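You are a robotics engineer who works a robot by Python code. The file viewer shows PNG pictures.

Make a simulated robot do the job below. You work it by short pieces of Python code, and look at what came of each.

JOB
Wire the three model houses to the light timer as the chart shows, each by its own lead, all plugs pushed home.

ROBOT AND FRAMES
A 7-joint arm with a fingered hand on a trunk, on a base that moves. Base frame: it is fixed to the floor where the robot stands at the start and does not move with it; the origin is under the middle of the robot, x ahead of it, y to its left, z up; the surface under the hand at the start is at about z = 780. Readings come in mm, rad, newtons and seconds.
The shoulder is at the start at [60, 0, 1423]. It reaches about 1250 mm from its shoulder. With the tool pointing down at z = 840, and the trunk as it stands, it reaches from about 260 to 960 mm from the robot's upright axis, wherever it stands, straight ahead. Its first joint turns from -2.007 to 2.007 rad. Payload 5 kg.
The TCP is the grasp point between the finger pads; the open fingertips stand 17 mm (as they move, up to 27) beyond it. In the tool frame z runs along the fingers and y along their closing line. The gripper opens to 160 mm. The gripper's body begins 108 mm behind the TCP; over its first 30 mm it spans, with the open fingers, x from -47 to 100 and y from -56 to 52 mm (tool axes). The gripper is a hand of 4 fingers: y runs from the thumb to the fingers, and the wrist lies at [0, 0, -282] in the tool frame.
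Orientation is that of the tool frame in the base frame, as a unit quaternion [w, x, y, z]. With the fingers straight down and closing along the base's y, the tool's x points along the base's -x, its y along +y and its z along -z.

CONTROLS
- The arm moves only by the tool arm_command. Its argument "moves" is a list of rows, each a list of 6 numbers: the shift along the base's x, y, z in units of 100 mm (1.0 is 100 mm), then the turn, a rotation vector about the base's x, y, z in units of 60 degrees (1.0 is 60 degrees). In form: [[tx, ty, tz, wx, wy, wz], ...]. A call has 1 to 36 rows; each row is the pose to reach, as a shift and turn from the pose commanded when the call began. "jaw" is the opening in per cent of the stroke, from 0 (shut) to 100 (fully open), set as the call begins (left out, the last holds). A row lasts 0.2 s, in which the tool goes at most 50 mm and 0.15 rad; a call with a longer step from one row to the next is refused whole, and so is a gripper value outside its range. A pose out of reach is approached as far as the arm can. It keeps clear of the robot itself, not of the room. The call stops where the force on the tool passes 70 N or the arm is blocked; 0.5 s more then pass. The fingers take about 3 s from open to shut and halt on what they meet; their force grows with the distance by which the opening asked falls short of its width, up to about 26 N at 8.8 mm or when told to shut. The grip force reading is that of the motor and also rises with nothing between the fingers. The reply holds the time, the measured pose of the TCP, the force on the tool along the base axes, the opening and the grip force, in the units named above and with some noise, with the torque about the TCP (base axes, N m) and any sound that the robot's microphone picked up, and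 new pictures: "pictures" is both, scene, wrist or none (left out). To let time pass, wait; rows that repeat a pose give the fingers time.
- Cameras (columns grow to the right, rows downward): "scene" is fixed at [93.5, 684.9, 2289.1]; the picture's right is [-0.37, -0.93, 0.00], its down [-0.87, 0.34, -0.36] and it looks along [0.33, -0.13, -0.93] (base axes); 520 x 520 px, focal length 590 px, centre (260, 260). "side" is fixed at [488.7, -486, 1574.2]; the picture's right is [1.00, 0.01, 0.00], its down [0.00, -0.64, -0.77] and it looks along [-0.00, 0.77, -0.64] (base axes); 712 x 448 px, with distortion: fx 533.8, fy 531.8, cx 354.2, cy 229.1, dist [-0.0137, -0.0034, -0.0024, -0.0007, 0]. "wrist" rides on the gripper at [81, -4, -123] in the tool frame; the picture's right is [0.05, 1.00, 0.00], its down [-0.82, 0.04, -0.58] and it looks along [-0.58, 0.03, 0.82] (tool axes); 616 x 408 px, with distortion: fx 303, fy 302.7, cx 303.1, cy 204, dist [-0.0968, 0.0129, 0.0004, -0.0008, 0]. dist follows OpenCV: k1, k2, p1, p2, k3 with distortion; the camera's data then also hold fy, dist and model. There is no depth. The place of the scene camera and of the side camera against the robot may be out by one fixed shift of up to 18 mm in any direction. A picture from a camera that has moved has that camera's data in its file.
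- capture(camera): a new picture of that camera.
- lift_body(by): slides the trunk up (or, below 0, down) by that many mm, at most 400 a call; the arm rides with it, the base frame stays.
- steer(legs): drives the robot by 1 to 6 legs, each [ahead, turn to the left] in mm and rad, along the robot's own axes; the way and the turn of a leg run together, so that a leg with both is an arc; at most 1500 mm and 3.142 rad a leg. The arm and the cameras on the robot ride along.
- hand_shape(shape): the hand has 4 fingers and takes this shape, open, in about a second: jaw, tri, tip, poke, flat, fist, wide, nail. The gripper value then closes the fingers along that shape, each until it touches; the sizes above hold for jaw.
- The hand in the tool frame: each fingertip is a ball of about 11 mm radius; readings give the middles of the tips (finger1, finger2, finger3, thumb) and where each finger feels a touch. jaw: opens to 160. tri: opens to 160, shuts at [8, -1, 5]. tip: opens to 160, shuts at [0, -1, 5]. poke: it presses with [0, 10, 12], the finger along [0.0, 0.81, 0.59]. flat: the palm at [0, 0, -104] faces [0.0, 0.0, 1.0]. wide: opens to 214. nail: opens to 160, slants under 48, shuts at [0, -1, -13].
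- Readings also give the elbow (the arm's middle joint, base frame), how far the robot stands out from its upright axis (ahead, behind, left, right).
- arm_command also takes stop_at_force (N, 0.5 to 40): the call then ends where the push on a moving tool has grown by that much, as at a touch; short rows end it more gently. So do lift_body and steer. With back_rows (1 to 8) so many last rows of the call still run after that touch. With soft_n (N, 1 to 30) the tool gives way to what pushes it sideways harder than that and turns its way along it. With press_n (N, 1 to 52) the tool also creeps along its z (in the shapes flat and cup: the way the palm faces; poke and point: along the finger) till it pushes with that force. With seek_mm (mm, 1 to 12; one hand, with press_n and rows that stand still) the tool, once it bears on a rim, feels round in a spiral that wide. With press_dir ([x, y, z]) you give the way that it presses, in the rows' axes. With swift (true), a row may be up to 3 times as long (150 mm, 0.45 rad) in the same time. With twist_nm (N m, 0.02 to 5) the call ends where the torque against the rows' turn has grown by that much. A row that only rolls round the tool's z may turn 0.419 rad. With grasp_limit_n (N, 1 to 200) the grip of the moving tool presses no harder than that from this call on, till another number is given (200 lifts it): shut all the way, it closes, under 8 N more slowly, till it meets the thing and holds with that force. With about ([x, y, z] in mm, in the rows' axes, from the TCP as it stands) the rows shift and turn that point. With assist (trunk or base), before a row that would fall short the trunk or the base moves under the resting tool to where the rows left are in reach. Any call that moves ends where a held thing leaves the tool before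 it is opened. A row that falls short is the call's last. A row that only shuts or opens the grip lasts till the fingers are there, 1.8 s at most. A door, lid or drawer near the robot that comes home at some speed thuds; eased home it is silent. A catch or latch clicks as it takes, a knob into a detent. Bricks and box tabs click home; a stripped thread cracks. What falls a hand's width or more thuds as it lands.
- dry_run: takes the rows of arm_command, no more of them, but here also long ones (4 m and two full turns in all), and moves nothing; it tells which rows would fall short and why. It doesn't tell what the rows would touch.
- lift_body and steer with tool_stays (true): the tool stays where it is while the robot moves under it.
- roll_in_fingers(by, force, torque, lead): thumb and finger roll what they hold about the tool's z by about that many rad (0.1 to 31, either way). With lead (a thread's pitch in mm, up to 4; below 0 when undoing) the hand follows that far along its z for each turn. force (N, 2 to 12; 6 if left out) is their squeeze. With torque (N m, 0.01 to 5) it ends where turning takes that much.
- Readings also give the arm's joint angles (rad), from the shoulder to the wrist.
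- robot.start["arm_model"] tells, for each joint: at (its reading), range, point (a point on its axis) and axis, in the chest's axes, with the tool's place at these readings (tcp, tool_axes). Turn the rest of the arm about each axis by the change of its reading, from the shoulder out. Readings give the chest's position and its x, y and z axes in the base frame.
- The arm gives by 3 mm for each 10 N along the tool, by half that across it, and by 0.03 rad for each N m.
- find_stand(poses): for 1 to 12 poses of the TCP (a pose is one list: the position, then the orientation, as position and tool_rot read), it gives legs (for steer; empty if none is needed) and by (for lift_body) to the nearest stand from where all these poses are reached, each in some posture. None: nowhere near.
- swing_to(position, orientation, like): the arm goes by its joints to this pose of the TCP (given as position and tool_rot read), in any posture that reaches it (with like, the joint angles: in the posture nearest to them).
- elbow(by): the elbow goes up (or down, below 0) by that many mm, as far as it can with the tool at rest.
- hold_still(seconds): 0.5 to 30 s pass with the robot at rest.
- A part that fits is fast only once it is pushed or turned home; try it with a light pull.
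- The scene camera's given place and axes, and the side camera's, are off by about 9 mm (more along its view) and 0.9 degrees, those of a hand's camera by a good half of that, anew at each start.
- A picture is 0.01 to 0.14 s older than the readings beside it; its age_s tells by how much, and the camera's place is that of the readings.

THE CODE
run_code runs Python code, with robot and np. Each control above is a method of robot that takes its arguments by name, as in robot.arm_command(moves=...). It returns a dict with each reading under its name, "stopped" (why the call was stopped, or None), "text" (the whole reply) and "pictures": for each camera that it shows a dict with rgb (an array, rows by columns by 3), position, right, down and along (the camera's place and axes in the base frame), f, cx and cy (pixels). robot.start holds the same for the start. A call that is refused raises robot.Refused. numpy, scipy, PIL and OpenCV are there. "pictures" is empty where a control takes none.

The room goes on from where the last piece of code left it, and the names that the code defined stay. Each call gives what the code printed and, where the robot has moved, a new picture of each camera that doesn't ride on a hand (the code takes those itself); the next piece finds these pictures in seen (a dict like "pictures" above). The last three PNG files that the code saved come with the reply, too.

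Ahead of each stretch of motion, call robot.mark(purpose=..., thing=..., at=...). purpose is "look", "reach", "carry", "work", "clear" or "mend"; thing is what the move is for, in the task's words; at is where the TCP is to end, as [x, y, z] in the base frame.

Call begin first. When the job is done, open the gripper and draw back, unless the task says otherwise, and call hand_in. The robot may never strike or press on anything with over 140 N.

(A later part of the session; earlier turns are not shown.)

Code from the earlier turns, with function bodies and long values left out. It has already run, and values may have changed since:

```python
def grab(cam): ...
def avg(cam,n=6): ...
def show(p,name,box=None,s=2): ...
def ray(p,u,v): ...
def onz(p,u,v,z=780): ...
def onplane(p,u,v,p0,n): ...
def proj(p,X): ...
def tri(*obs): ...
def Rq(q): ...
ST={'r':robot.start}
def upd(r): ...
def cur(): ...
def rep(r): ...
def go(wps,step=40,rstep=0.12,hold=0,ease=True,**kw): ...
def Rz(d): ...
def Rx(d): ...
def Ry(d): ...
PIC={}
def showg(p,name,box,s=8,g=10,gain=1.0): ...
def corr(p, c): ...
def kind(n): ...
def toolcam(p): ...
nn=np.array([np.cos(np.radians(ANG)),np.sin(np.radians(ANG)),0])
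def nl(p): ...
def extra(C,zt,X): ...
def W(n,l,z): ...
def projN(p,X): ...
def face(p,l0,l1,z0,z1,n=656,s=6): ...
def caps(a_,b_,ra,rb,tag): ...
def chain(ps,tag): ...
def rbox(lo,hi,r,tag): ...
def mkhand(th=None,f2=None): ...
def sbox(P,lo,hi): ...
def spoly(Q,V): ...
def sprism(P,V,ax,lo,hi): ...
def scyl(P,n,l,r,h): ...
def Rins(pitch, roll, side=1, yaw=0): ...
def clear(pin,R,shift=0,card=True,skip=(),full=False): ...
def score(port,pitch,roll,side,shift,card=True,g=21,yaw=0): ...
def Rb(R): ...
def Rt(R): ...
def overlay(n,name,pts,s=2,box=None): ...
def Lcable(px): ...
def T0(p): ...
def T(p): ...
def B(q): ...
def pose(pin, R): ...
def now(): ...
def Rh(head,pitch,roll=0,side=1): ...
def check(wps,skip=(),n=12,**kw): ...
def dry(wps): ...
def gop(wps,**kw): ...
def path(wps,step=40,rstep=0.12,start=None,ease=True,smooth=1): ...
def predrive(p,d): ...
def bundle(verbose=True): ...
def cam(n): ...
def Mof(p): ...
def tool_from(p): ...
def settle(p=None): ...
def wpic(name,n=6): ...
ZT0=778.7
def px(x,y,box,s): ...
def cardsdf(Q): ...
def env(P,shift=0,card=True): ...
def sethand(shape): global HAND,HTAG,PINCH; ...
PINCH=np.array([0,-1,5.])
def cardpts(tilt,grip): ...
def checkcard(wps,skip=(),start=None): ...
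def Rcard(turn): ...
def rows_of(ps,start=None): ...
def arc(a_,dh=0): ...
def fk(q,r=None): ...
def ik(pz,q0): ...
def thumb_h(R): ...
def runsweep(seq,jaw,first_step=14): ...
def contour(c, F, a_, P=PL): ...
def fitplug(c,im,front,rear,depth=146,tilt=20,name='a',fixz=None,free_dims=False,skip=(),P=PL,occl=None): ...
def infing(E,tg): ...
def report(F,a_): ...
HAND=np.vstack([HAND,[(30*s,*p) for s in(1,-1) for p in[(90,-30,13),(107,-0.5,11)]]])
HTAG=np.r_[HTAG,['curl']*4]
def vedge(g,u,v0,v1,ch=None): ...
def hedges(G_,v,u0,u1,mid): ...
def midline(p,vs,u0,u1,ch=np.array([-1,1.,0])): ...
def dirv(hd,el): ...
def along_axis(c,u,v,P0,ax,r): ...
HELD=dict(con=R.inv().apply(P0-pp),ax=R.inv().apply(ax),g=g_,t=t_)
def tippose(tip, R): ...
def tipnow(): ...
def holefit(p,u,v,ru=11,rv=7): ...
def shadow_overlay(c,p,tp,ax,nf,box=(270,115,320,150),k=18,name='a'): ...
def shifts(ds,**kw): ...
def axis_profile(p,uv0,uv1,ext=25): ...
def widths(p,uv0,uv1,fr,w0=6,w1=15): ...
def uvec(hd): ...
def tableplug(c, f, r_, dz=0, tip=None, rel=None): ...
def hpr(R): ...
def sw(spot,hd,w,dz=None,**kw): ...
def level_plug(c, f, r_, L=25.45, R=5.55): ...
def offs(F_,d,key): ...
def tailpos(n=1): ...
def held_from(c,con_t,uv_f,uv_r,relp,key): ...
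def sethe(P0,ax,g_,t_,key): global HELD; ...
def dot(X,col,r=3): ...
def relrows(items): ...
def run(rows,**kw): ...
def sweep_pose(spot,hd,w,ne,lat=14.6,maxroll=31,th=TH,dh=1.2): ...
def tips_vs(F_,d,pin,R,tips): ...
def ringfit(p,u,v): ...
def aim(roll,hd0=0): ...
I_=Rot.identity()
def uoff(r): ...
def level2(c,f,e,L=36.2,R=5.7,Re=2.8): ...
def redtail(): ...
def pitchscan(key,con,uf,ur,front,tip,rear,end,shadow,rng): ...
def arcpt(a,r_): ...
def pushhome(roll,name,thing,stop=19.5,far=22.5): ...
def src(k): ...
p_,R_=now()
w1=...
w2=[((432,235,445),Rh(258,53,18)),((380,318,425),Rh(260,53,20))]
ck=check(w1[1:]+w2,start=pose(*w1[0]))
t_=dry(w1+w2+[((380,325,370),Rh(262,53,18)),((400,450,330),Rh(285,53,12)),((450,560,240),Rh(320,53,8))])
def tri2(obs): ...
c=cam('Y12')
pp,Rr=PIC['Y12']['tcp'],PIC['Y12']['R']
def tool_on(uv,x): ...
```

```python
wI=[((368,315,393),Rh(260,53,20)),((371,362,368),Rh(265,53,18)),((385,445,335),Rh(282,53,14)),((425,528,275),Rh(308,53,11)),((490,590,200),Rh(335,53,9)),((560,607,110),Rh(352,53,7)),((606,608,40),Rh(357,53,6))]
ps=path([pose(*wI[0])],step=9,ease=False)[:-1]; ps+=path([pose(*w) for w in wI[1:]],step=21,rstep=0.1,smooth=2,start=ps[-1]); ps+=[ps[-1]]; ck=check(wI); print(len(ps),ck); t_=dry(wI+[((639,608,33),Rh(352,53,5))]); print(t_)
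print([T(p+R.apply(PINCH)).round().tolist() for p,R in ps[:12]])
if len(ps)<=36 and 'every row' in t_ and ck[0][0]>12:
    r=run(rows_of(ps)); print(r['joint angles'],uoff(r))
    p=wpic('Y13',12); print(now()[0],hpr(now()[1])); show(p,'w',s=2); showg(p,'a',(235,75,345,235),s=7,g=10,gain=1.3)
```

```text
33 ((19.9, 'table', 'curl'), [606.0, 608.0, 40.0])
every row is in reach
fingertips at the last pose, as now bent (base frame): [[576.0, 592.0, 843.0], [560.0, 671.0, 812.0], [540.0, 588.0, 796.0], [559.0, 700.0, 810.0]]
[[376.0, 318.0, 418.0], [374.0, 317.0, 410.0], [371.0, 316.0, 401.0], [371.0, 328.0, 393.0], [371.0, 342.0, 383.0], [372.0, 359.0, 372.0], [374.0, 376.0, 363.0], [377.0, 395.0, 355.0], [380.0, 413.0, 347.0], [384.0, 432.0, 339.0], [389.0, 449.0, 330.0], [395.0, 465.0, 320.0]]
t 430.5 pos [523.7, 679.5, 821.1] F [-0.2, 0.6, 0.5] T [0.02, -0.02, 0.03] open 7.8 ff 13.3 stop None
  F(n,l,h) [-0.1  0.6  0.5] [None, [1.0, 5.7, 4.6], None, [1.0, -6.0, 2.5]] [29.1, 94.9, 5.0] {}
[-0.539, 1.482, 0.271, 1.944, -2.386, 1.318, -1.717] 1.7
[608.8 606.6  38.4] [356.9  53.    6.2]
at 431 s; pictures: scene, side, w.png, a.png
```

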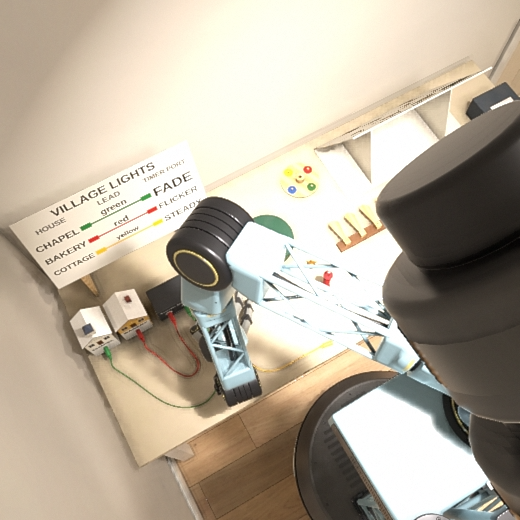

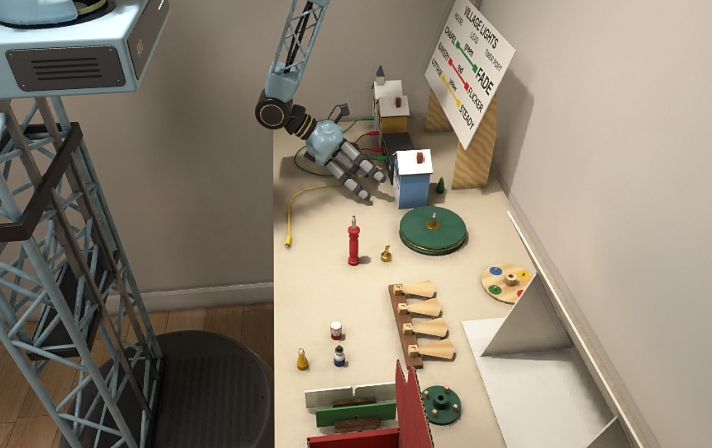

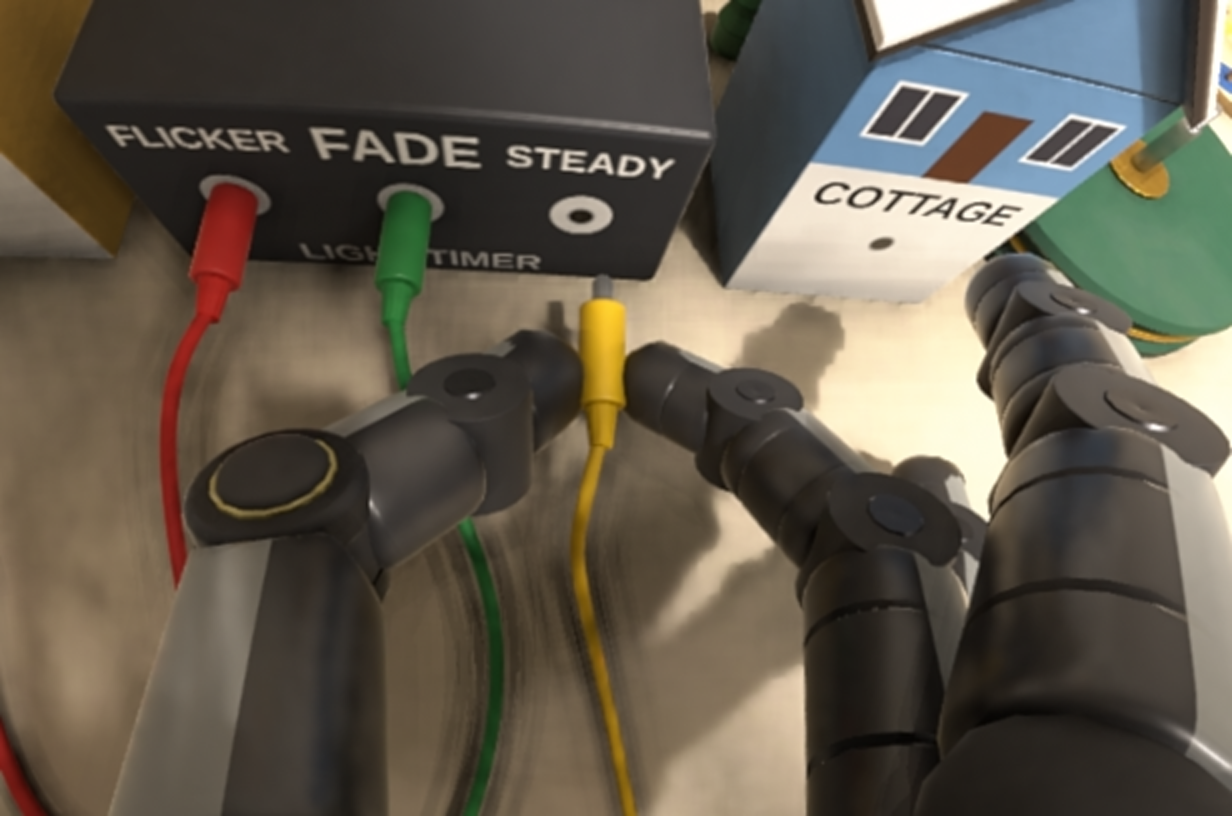

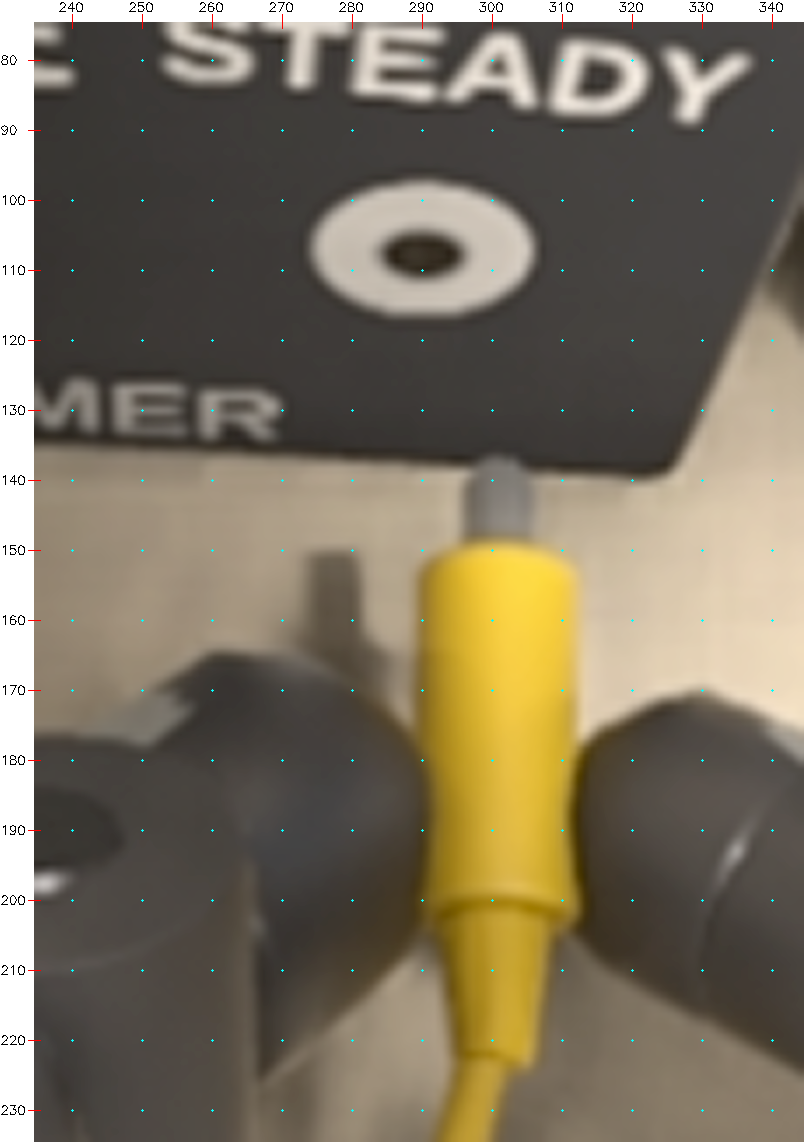

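```python
c=cam('Y13'); p=PIC['Y13']; g=p['rgb'].astype(float); h=ringfit(p,290,107.7); print(h)
E_=[T(onz(c,u,vedge(g,u,int(135+(u-237)*0.055)-3,int(135+(u-237)*0.055)+5),ZT0)) for u in list(range(222,292,8))+[312,318]]; print(np.round(E_,1)[:,0].tolist()); nf=np.median([e[0] for e in E_])
HOLE=T(onplane(c,*h[:2],B((nf,0,0)),nn)); print('hole',HOLE)
E2=[T(onz(c,u,vedge(g,u,int(144+(u-365)*0.075)-4,int(144+(u-365)*0.075)+5),ZT0)) for u in range(368,420,10)]; print('cottage',np.round(E2,1).tolist()); hc=holefit(p,440.5,121.5,9,6); print(hc,T(onplane(c,*hc[:2],B((np.median([e[0] for e in E2]),0,0)),nn)))
m=widths(p,(301.2,150),(300.8,200),np.linspace(.1,.4,4),8,14); print(m.round(2).tolist()); m2=widths(p,(300.6,202),(300,222),[.3,.6,.85],3,9); print(m2.round(2).tolist())
con=np.array([1.0,-0.5,3.8]); pitchscan('Y13',con,m[1,:2],m2[1,:2],(301.2,148.7),(301.1,136.6),(300.7,200.0),(300,222.0),(277.5,150.2),(48,50,52,54,56,58))
print(r['fingertips'])
```

```text
(np.float64(289.9798894961977), np.float64(107.80017229087453), np.float64(12.092721139490246), np.float64(6.926110877142245))
[660.4, 660.2, 660.4, 660.3, 660.3, 660.4, 660.4, 660.4, 660.5, 660.5, 660.4]
hole [660.4 610.4  33. ]
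cottage [[659.1, 552.9, 0.0], [658.4, 545.7, 0.0], [658.3, 538.3, 0.0], [652.9, 531.5, 0.0], [660.2, 522.8, 0.0], [657.4, 515.4, 0.0]]
(np.float64(440.2225412778177), np.float64(121.37854450825556), np.float64(11.974254364951989), np.float64(6.161631270744562)) [658.4 519.6  35.4]
[[300.56, 155.0, 22.6], [300.52, 160.0, 22.8], [300.63, 165.0, 23.1], [300.49, 170.0, 23.7]]
[[301.32, 208.03, 12.8], [299.94, 213.99, 14.0], [300.04, 219.0, 12.7]]
48 hd -0.9 el 4.8 g 19.7 L 25.22 f-e 34.92 NL 8.0 tip [635.8 606.2  42.4] light [0.356, 0.206] exp [np.float64(0.342), np.float64(0.254)] daz -6.7
50 hd -1.2 el 2.9 g 19.8 L 25.59 f-e 35.23 NL 8.3 tip [636.3 606.   41.4] light [0.353, 0.214] exp [np.float64(0.342), np.float64(0.254)] daz -5.4
52 hd -1.4 el 0.9 g 19.9 L 25.99 f-e 35.59 NL 8.6 tip [636.7 605.9  40.5] light [0.349, 0.222] exp [np.float64(0.342), np.float64(0.254)] daz -4.1
54 hd -1.7 el -1.1 g 20.1 L 26.44 f-e 36.01 NL 8.9 tip [637.3 605.7  39.5] light [0.345, 0.232] exp [np.float64(0.343), np.float64(0.254)] daz -2.7
56 hd -2.0 el -3.1 g 20.3 L 26.94 f-e 36.49 NL 9.3 tip [637.8 605.6  38.5] light [0.34, 0.242] exp [np.float64(0.343), np.float64(0.254)] daz -1.1
58 hd -2.3 el -5.1 g 20.6 L 27.5 f-e 37.03 NL 9.7 tip [638.4 605.4  37.4] light [0.335, 0.254] exp [np.float64(0.343), np.float64(0.254)] daz 0.6
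[[29.1, 94.9, 5.0], [0.1, 12.8, 6.1], [-30.1, 94.3, 5.8], [0.1, -15.5, 4.0]]
at 431 s; pictures: none, as the robot has not moved
```

```python
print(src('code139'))
pT=PIC['T9']; mT=widths(pT,(304.5,151),(300,204),np.linspace(.1,.4,4),8,14); mT2=widths(pT,(300,204),(297.5,226),[.3,.6,.85],3,9)
pitchscan('T9',np.array([0.9,-0.5,4.0]),mT[1,:2],mT2[1,:2],(304.4,150.7),(305,136.3),(299.8,204.0),(297.4,226.4),(261.8,137.6),(44,46,48,50,52))
showg(PIC['Y13'],'a',(262,128,322,172),s=16,g=5,gain=1.2); showg(PIC['T9'],'b',(250,118,320,172),s=14,g=5,gain=1.3)
```

```text
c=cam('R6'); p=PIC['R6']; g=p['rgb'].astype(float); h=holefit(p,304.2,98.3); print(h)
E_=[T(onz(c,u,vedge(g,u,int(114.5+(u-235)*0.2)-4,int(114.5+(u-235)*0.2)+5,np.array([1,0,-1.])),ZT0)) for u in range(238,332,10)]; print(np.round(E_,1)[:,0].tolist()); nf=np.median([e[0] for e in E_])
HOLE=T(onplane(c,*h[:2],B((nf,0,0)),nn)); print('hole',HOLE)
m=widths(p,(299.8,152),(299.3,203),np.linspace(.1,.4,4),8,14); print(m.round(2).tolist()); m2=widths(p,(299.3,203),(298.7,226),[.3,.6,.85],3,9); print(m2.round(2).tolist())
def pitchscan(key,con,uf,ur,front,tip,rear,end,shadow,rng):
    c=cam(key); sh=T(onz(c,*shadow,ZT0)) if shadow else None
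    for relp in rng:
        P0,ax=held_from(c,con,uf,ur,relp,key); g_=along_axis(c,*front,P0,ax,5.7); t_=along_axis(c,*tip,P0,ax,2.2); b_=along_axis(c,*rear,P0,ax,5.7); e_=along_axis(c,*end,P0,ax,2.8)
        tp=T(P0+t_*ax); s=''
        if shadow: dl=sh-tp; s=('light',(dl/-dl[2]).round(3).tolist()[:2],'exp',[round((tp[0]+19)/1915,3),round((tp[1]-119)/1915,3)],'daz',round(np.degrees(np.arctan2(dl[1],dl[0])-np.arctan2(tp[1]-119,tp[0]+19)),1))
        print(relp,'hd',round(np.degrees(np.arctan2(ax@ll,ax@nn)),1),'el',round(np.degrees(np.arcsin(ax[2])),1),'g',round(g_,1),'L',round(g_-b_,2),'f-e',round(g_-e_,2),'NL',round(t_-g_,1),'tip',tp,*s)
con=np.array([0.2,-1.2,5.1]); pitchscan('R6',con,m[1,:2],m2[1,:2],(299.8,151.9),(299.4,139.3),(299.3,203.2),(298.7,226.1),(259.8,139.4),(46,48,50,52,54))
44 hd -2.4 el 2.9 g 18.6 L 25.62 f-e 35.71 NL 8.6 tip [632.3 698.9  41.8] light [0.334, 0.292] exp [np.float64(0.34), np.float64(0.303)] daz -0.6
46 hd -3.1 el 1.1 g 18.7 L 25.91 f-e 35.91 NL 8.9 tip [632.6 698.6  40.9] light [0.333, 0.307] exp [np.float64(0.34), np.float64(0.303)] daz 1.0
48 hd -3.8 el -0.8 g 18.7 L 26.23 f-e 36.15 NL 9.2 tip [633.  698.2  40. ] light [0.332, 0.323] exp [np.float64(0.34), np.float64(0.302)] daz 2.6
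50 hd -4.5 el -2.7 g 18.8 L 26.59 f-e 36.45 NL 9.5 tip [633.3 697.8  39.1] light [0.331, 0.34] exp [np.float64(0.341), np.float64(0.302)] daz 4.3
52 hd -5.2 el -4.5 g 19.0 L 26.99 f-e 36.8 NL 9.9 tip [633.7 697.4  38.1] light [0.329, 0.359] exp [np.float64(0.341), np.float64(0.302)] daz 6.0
at 431 s; pictures: a.png, b.png
```

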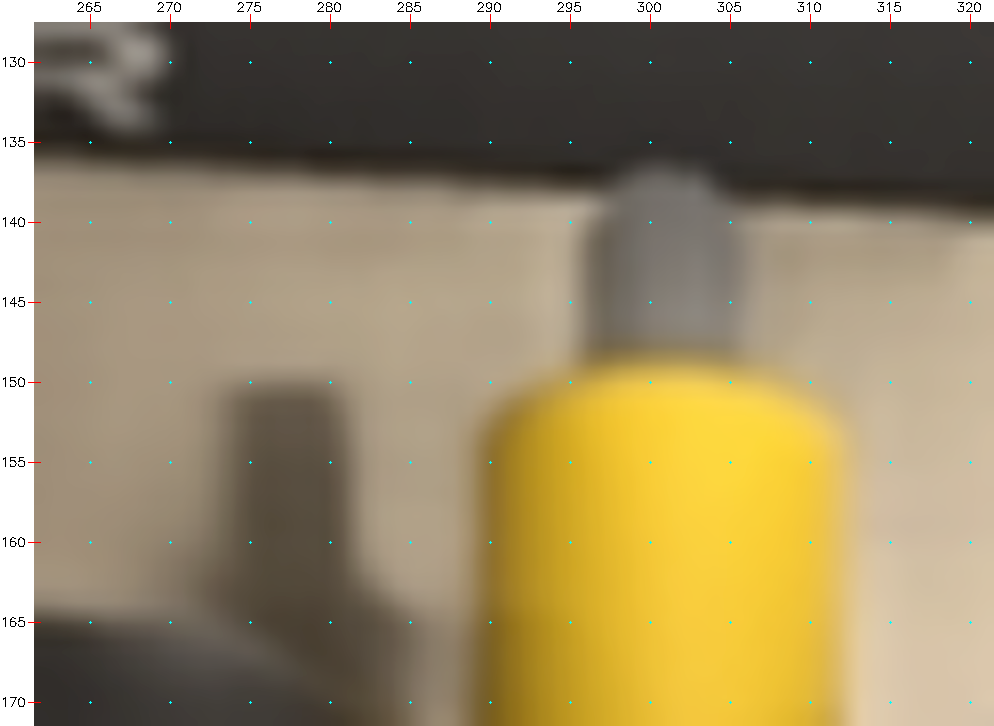

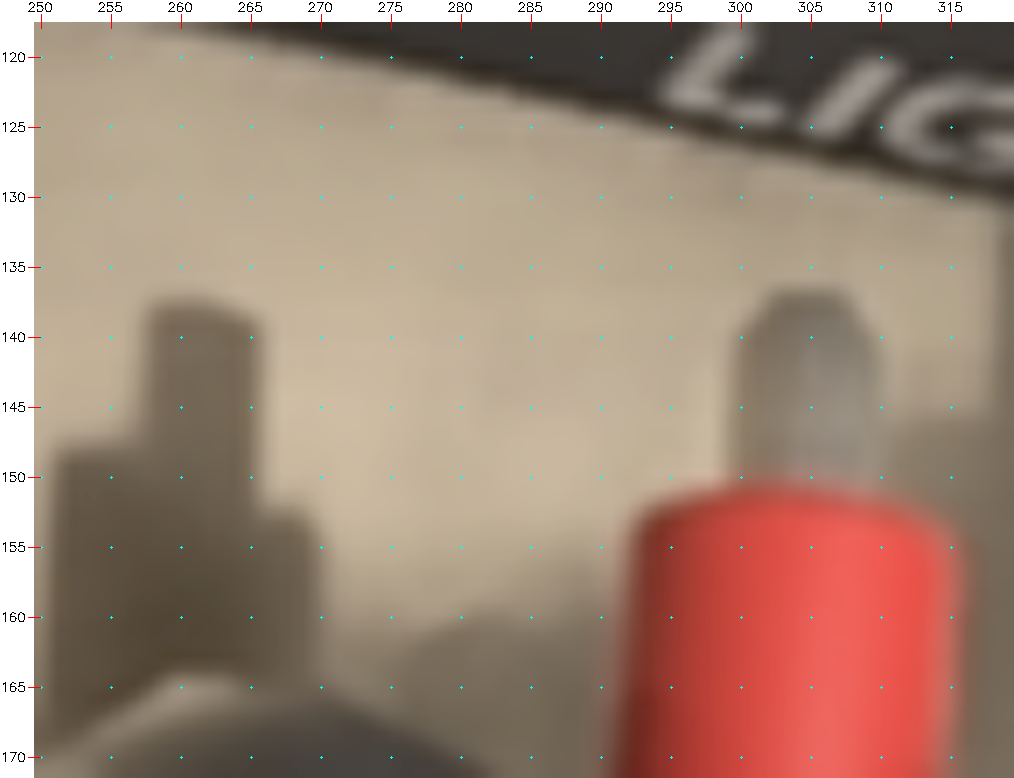

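```python
P0,ax=held_from(c,con,m[1,:2],m2[1,:2],55.3,'Y13'); sethe(P0,ax,20.2,29.3,'Y13')
R5=Rh(356,54.3,5.5); a_=R5.apply(HELD['ax']); print(np.degrees(np.arctan2(a_[1],a_[0])),np.degrees(np.arcsin(a_[2])))
w=[tippose(HOLE+[-4.5,0,0],R5)]; print(w[0][0],check(w))
f1=lambda pin,R:(pin+R.apply(np.array([29.5,94.9,5.0])-PINCH)).round(1)
print('f1',f1(*w[0]),f1(w[0][0]+[13.5,0,0],Rh(352,54.3,5.5)))
r=gop(w,step=4.5,rstep=0.03,hold=1,stop_at_force=3,grasp_limit_n=24); print(r['fingertips'],r['touch'],uoff(r))
p=wpic('Y14',12); c=cam('Y14'); print(tipnow(),hpr(now()[1])); showg(p,'a',(255,110,345,230),s=8,g=10,gain=1.2)
```

```text
{'con': array([ 1. , -0.7,  3.8]), 'ax': array([ 0.6, -0. ,  0.8]), 'g': 20.2, 't': 29.3, 'tip': array([17.7, -1.4, 27.9])}
-2.621661643869837 -1.1369932200513508
[627.2 611.8  31.9] ((10.3, 'table', 'curl'), [627.0, 612.0, 32.0])
f1 [637.7 517.8  65.1] [644.7 517.3  65.1]
t 432.1 pos [540.6, 688.2, 813.8] F [-1.1, -0.4, -0.3] T [0.05, 0.02, 0.03] open 6.8 ff 10.8 stop None
  pinch [627.9 614.3  32. ]
[[29.7, 93.1, 5.0], [0.2, 14.3, 5.6], [-30.1, 94.0, 4.7], [-0.2, -15.3, 4.1]] [None, [0.9, 5.6, 5.3], None, [0.6, -4.5, 2.9]] 1.1
[654.6 612.7  33.9] [356.3  54.    5.5]
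at 432 s; pictures: scene, side, a.png
```

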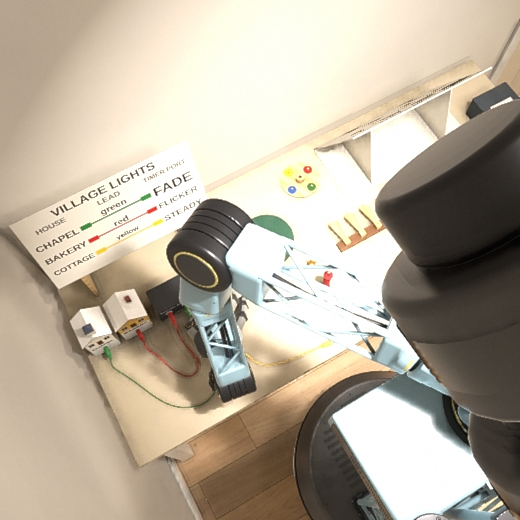

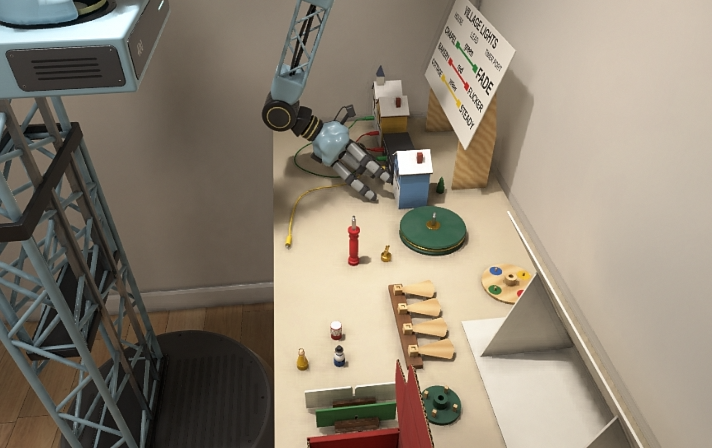

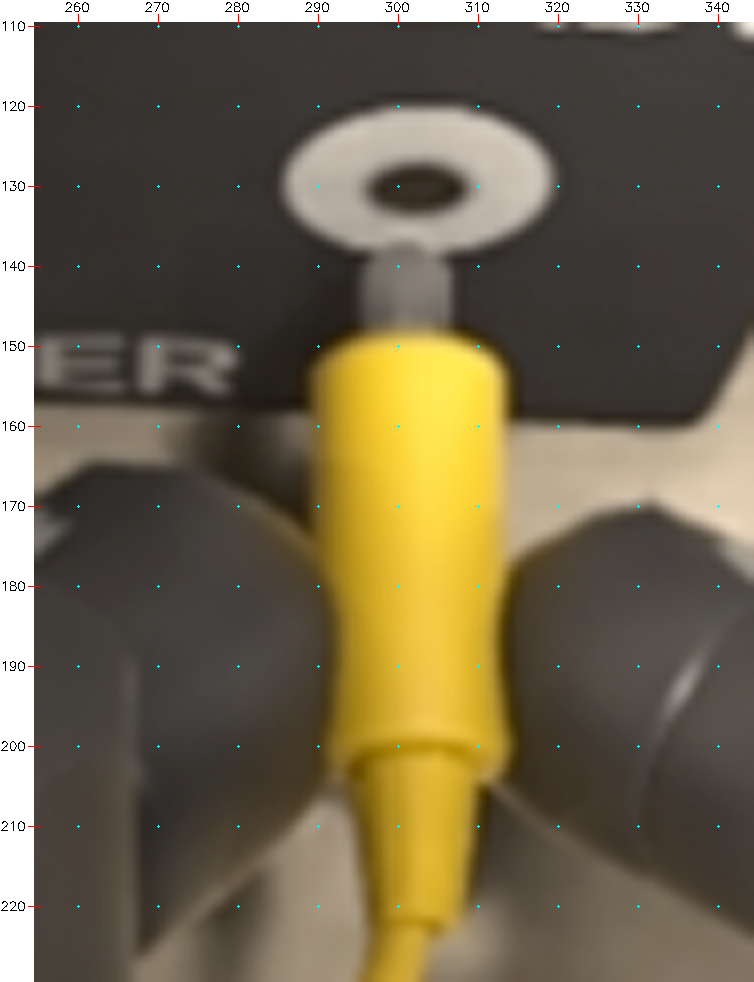

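```python
g=p['rgb'].astype(float); h=ringfit(p,302.3,130.2); print(h)
E_=[T(onz(c,u,vedge(g,u,int(157.5+(u-255)*0.04)-3,int(157.5+(u-255)*0.04)+5),ZT0)) for u in (250,256,262,267,319,324,329,333)]; print(np.round(E_,1)[:,0].tolist()); nf=np.median([e[0] for e in E_])
H_=T(onplane(c,*h[:2],B((nf,0,0)),nn))
m=widths(p,(301.6,150),(302.4,200),np.linspace(.1,.4,4),8,14); print(m.round(2).tolist())
pitchscan('Y14',np.array([0.8,-0.3,4.0]),m[1,:2],(302.6,212),(301.4,148.3),(301.1,137.0),(302.4,199.8),(302.6,221.7),None,(52,54,56,58))
print('hole',H_,'tip',tipnow(),H_-tipnow(),proj(c,B(tipnow())))
print({k:ST['r'][k] for k in('opening','finger_force','touch','fingertips','time')})
```

```text
(np.float64(302.4077903443619), np.float64(130.44726254782805), np.float64(13.00541147784821), np.float64(6.804593495445859))
[660.6, 660.6, 660.5, 660.5, 660.4, 660.5, 660.4, 660.4]
[[301.33, 155.01, 23.9], [302.36, 159.99, 21.8], [302.39, 164.99, 21.5], [301.07, 170.01, 23.5]]
52 hd -1.3 el 1.8 g 20.2 L 26.16 f-e 35.74 NL 8.2 tip [653.7 612.1  35.4]
54 hd -1.6 el -0.2 g 20.4 L 26.62 f-e 36.17 NL 8.5 tip [654.2 612.   34.4]
56 hd -1.8 el -2.2 g 20.7 L 27.13 f-e 36.65 NL 8.8 tip [654.8 611.8  33.4]
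58 hd -2.1 el -4.1 g 20.9 L 27.68 f-e 37.2 NL 9.2 tip [655.4 611.6  32.3]
hole [660.5 611.5  32.9] tip [654.6 612.7  33.9] [ 5.9 -1.2 -1. ] [300.7 139.1]
{'opening': 6.8, 'finger_force': 10.8, 'touch': [None, [0.9, 5.6, 5.3], None, [0.6, -4.5, 2.9]], 'fingertips': [[29.7, 93.1, 5.0], [0.2, 14.3, 5.6], [-30.1, 94.0, 4.7], [-0.2, -15.3, 4.1]], 'time': 432.1}
at 432 s; pictures: none, as the robot has not moved
```

```python
robot.mark(purpose="work",thing="push the yellow plug home in the STEADY port",at=[float(x) for x in cur()[0]+15*nn])
t0_=tipnow(); dl,dh=-0.7,-0.3
r=run(relrows([((1.0,dl,dh),I_)]+[((x,dl,dh),I_) for x in np.arange(2.3,11.6,1.15)]),stop_at_force=3.5); print(r['fingertips'],uoff(r))
p=wpic('Y15',8); c=cam('Y15'); print(tipnow()-t0_); showg(p,'a',(278,122,328,172),s=16,g=5,gain=1.3); show(p,'w')
```

```text
t 434.4 pos [547.0, 687.2, 813.4] F [-1.1, -0.6, 0.7] T [0.0, -0.02, 0.01] open 7.3 ff 23.7 stop stopped in row 9: the force on the tool changed by as much as was asked; the commanded pose now lies on the row's line, as far along as the tool got
  F(n,l,h) [-1.2 -0.5  0.7] [None, [0.9, 7.5, 5.3], None, [1.4, -4.5, 2.9]] [29.9, 94.3, 4.7] {}
[[29.9, 94.3, 4.7], [0.2, 14.3, 5.6], [-30.0, 94.3, 4.5], [0.0, -13.5, 3.0]] 0.9
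[ 7.6 -1.4 -0.8]
at 434 s; pictures: scene, side, a.png, w.png
```

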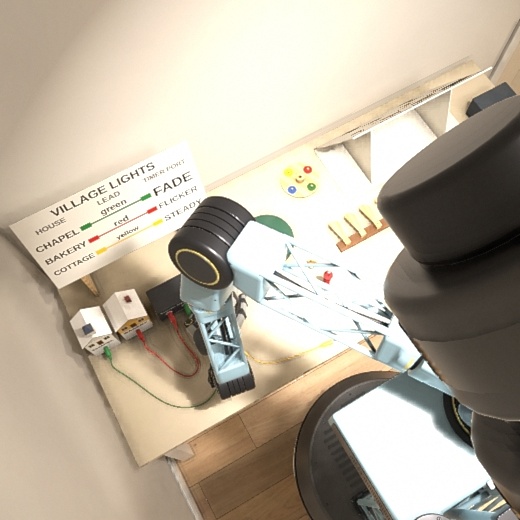

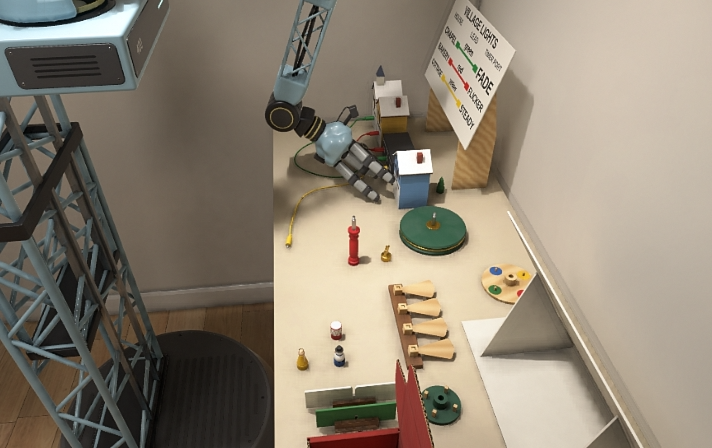

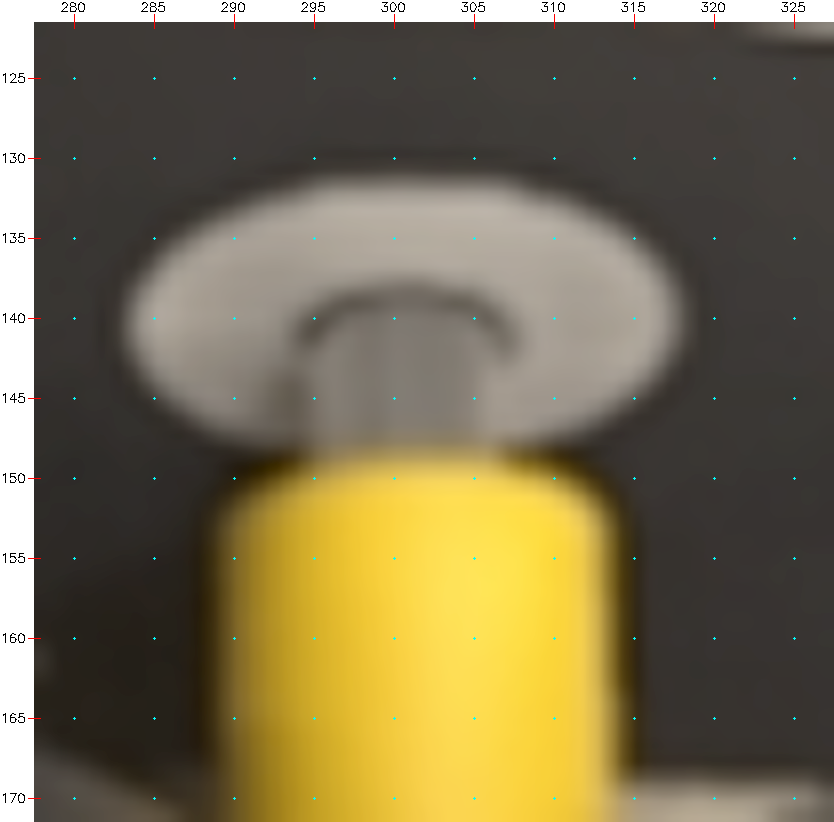

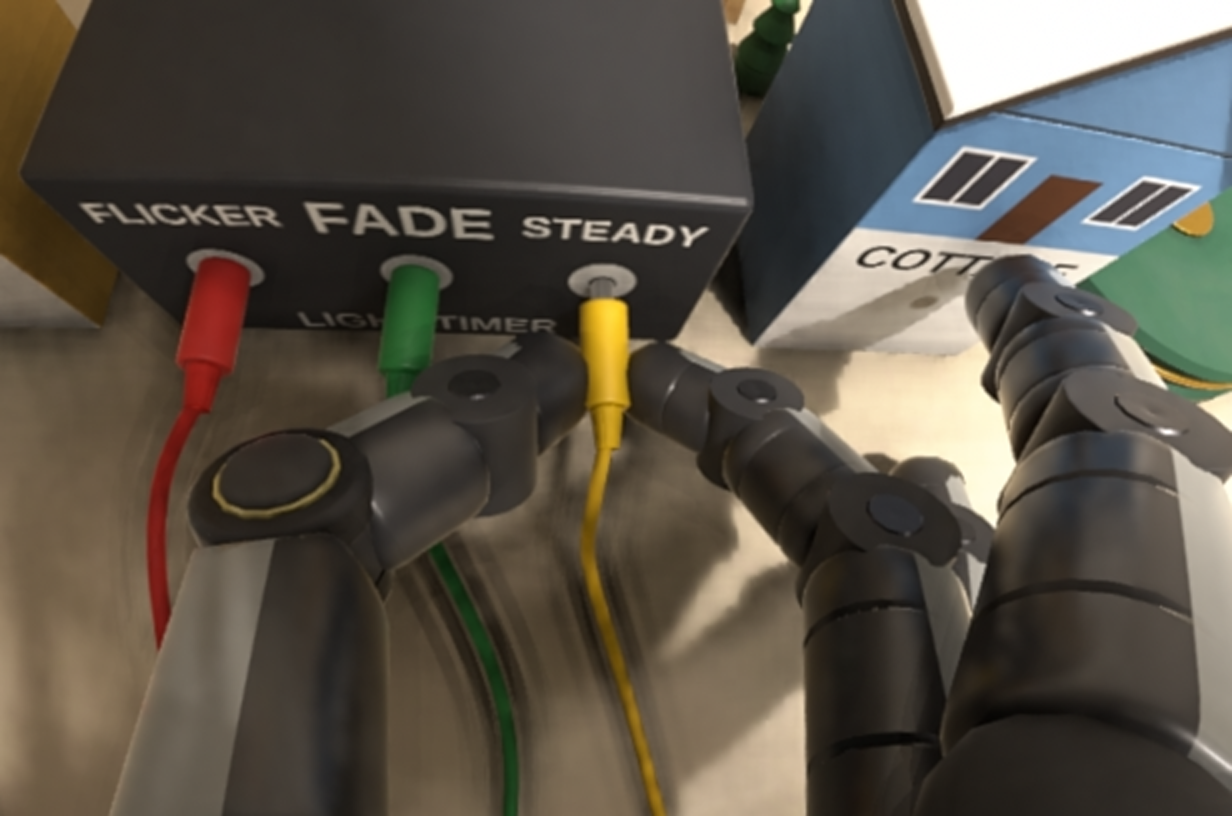

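```python
m=widths(p,(301.6,150),(304.3,200),np.linspace(.1,.4,4),8,14); print(m.round(2).tolist())
pitchscan('Y15',np.array([1.0,1.2,4.0]),(302,158),(304.6,208),(301.3,148.6),(300.6,139.0),(304.3,200),(304.6,221.7),None,(52,54,56))
pin,R=now(); print(pin,hpr(R),f1(pin,R))
g=p['rgb'].astype(float); E_=[T(onz(c,u,vedge(g,u,164,175),ZT0)) for u in (318,322,326,330)]; print(np.round(E_,1)[:,0].tolist())
showg(p,'a',(270,125,340,235),s=9,g=10,gain=1.3); showg(p,'b',(370,100,560,190),s=6,g=10,gain=1.0)
```

```text
[[301.37, 155.03, 23.8], [301.44, 160.04, 24.0], [301.51, 165.05, 24.2], [302.43, 170.01, 22.3]]
52 hd 1.2 el 1.6 g 20.0 L 26.1 f-e 35.56 NL 7.2 tip [660.1 611.3  34.6]
54 hd 0.9 el -0.4 g 20.2 L 26.54 f-e 35.98 NL 7.5 tip [660.6 611.2  33.7]
56 hd 0.6 el -2.3 g 20.4 L 27.04 f-e 36.46 NL 7.8 tip [661.1 611.   32.7]
[633.4 612.5  32.2] [356.2  54.1   5.5] [644.4 518.5  65.3]
[661.1, 661.3, 661.5, 661.3]
at 434 s; pictures: a.png, b.png
```

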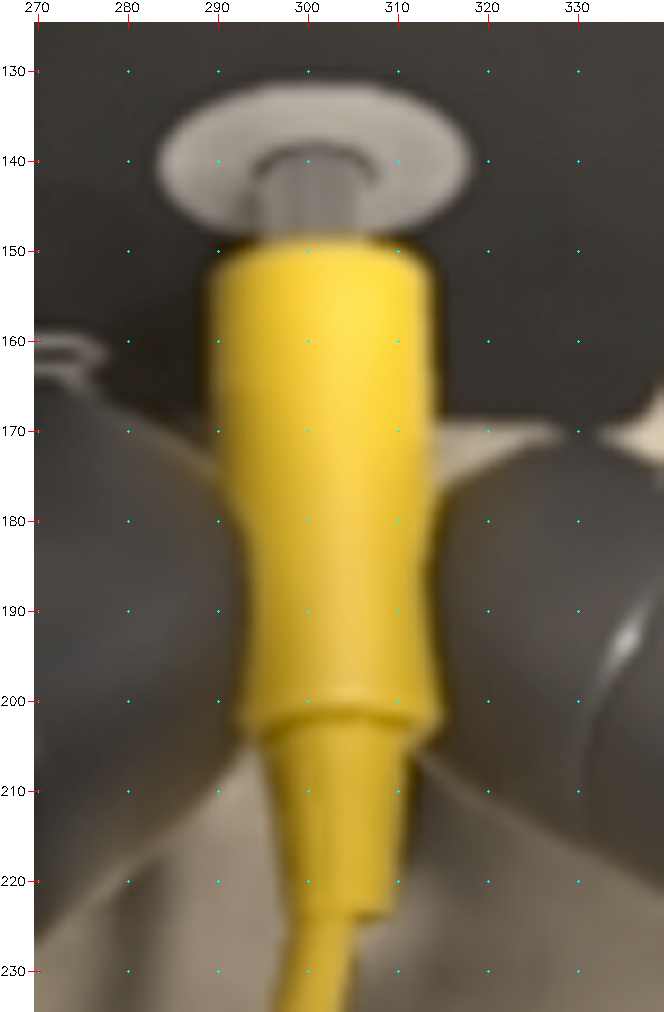

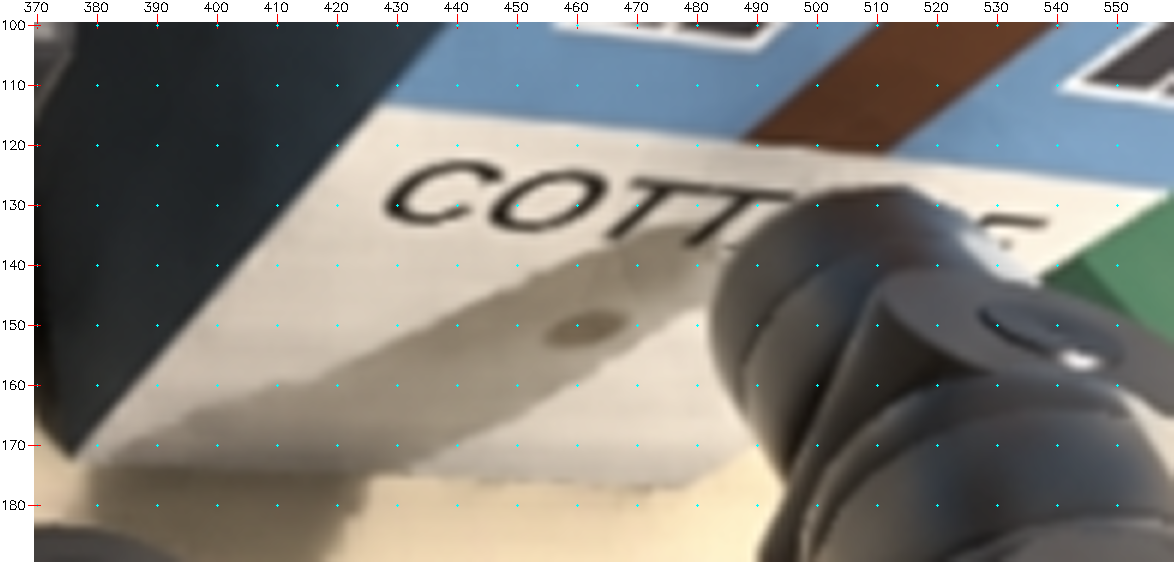

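```python
def pushhome2(roll,name,thing,yaw=0,dl=0,stop=19.5,far=22.5):
    upv=np.array([0,np.sin(np.radians(roll)),np.cos(np.radians(roll))]); t0=now()[0]
    r=run(relrows([(np.array([x,dl*min(1,x/4),0])+0.04*x*upv,Rz(yaw*min(1,x/8))) for x in np.arange(1.6,far,1.6)]),stop_at_force=stop); print(uoff(r) if r.get('touch') and r['touch'][1] and r['touch'][3] else None)
    p=wpic(name+'a',6); print(now()[0]-t0,hpr(now()[1])); showg(p,'a',(265,115,345,235),s=8,g=10,gain=1.3); show(p,'w')
    if r.get('heard')=='snap':
        robot.mark(purpose="work",thing="light pull on the "+thing,at=[float(x) for x in cur()[0]-1*nn])
        r=run(relrows([((-x_,0,0),I_) for x_ in (1.2,2.4,3.3,4,4,4,4)]),stop_at_force=9.5)
        p=wpic(name+'b',6); showg(p,'b',(265,115,345,235),s=8,g=10,gain=1.3)
    return r
print(Rz(-3).apply([1,0,0]))
r=pushhome2(5.5,'Y16','yellow plug in the STEADY port',yaw=-3,dl=0.5)
```

```text
[ 1.  -0.1  0. ]
t 437.5 pos [554.4, 691.1, 814.5] F [-4.8, -0.4, 1.9] T [0.01, 0.01, -0.01] open 7.8 ff 24.2 stop stopped in row 13: the force on the tool changed by as much as was asked; the commanded pose now lies on the row's line, as far along as the tool got
  F(n,l,h) [-4.8  0.2  1.9] [None, [1.1, 6.9, 3.8], None, [0.7, -4.0, 2.9]] [30.0, 93.9, 5.1] {'heard': 'snap'}
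1.1
[8.9 0.7 1.7] [353.3  53.5   5.5]
t 439.1 pos [553.5, 689.8, 814.3] F [3.7, 1.3, 0.0] T [0.01, 0.01, 0.03] open 6.2 ff 23.6 stop None
  F(n,l,h) [4.1 0.7 0.8] [None, [0.9, 6.9, 4.7], None, [1.1, -5.1, 3.7]] [30.0, 93.9, 5.1] {}
at 439 s; pictures: scene, side, a.png, w.png, b.png
```

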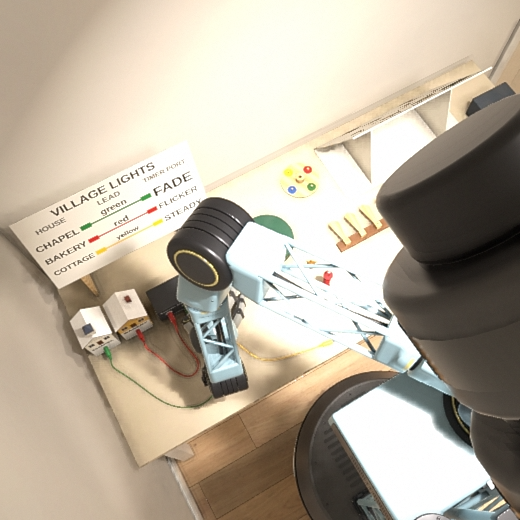

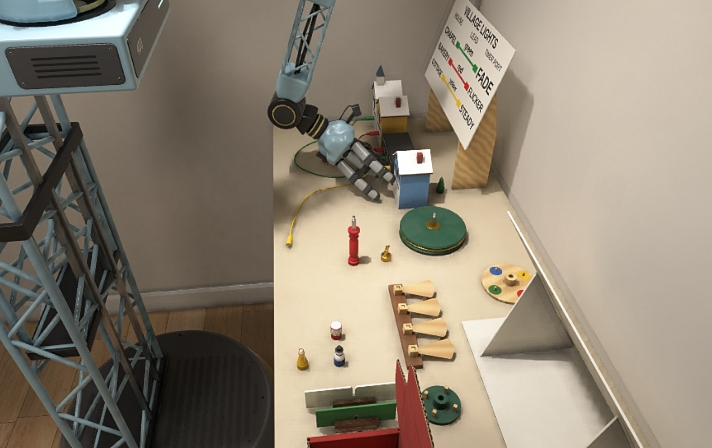

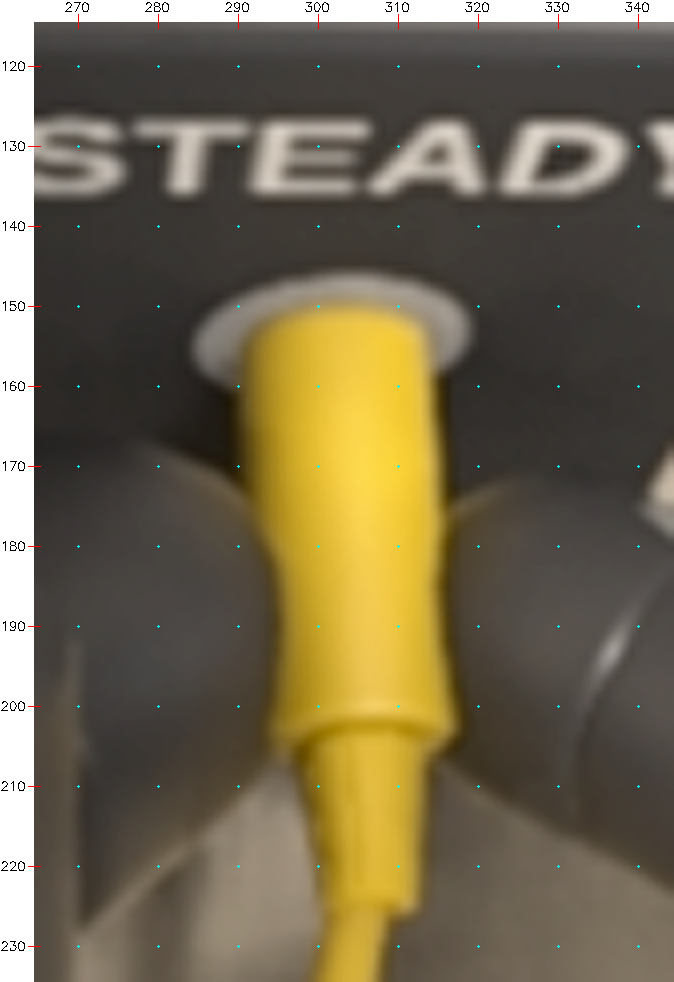

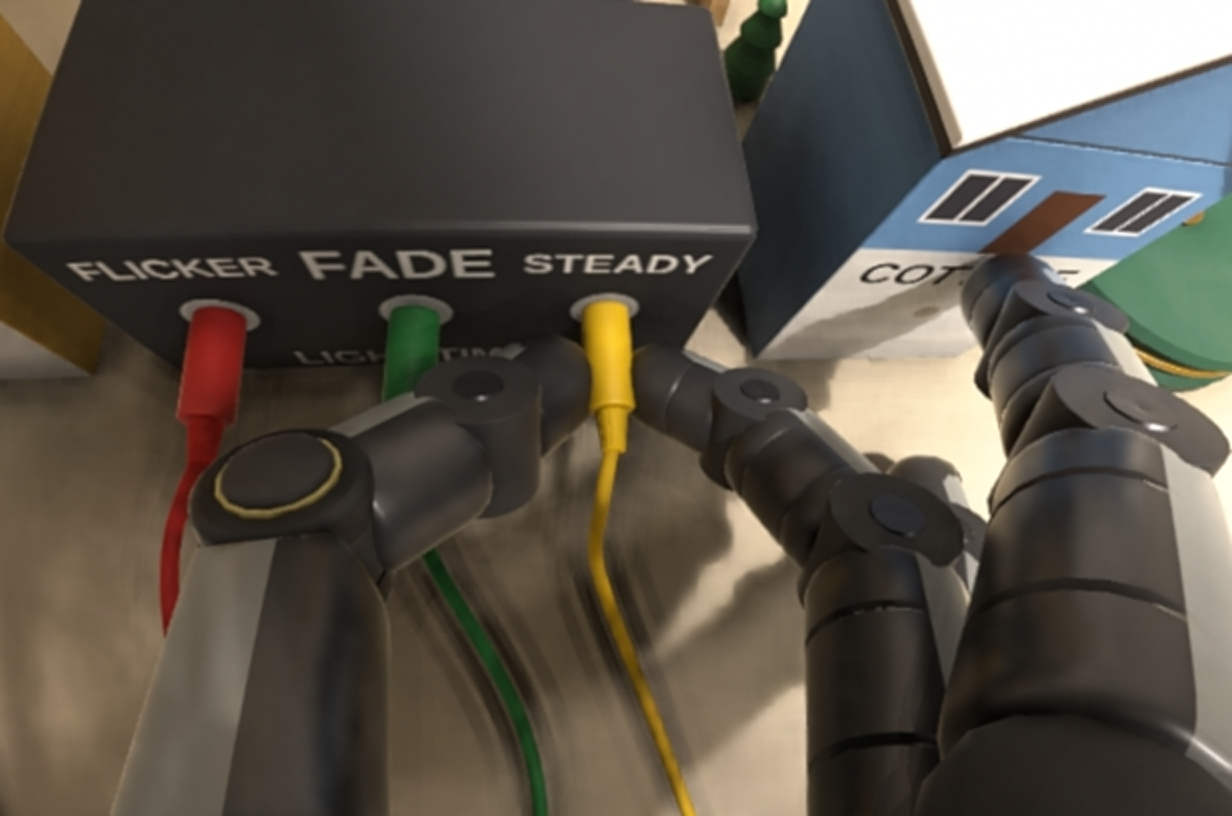

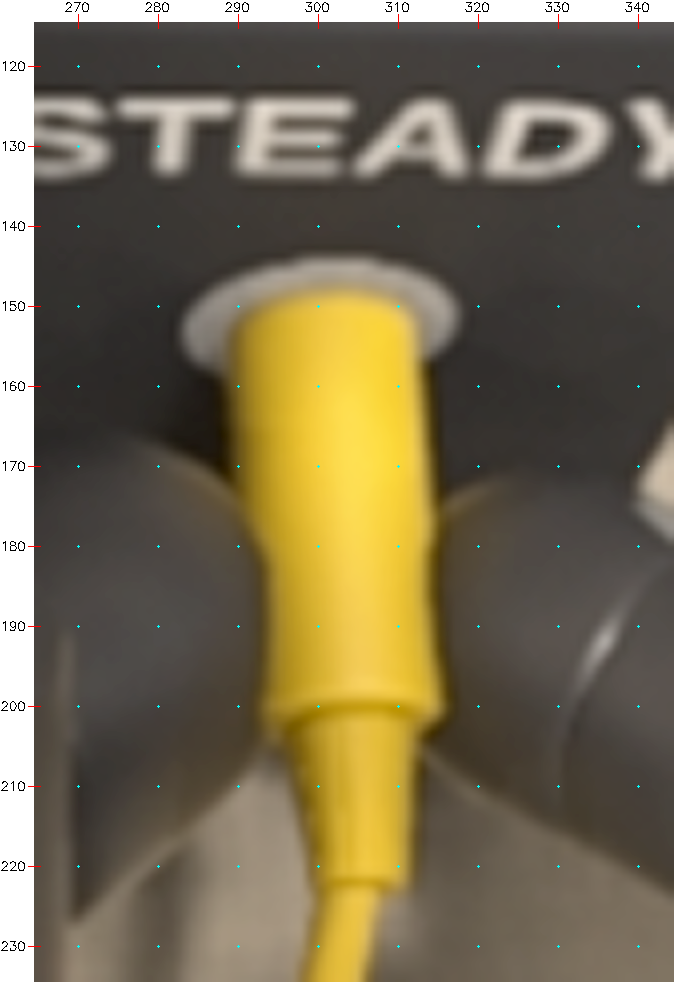

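```python
PIC['D15']=avg('side',6); PIC['S15']=avg('scene',6); showg(PIC['D15'],'a',(265,175,365,260),s=9,g=10); showg(PIC['S15'],'b',(230,310,360,385),s=8,g=10)
```

```text
at 439 s; pictures: a.png, b.png
```

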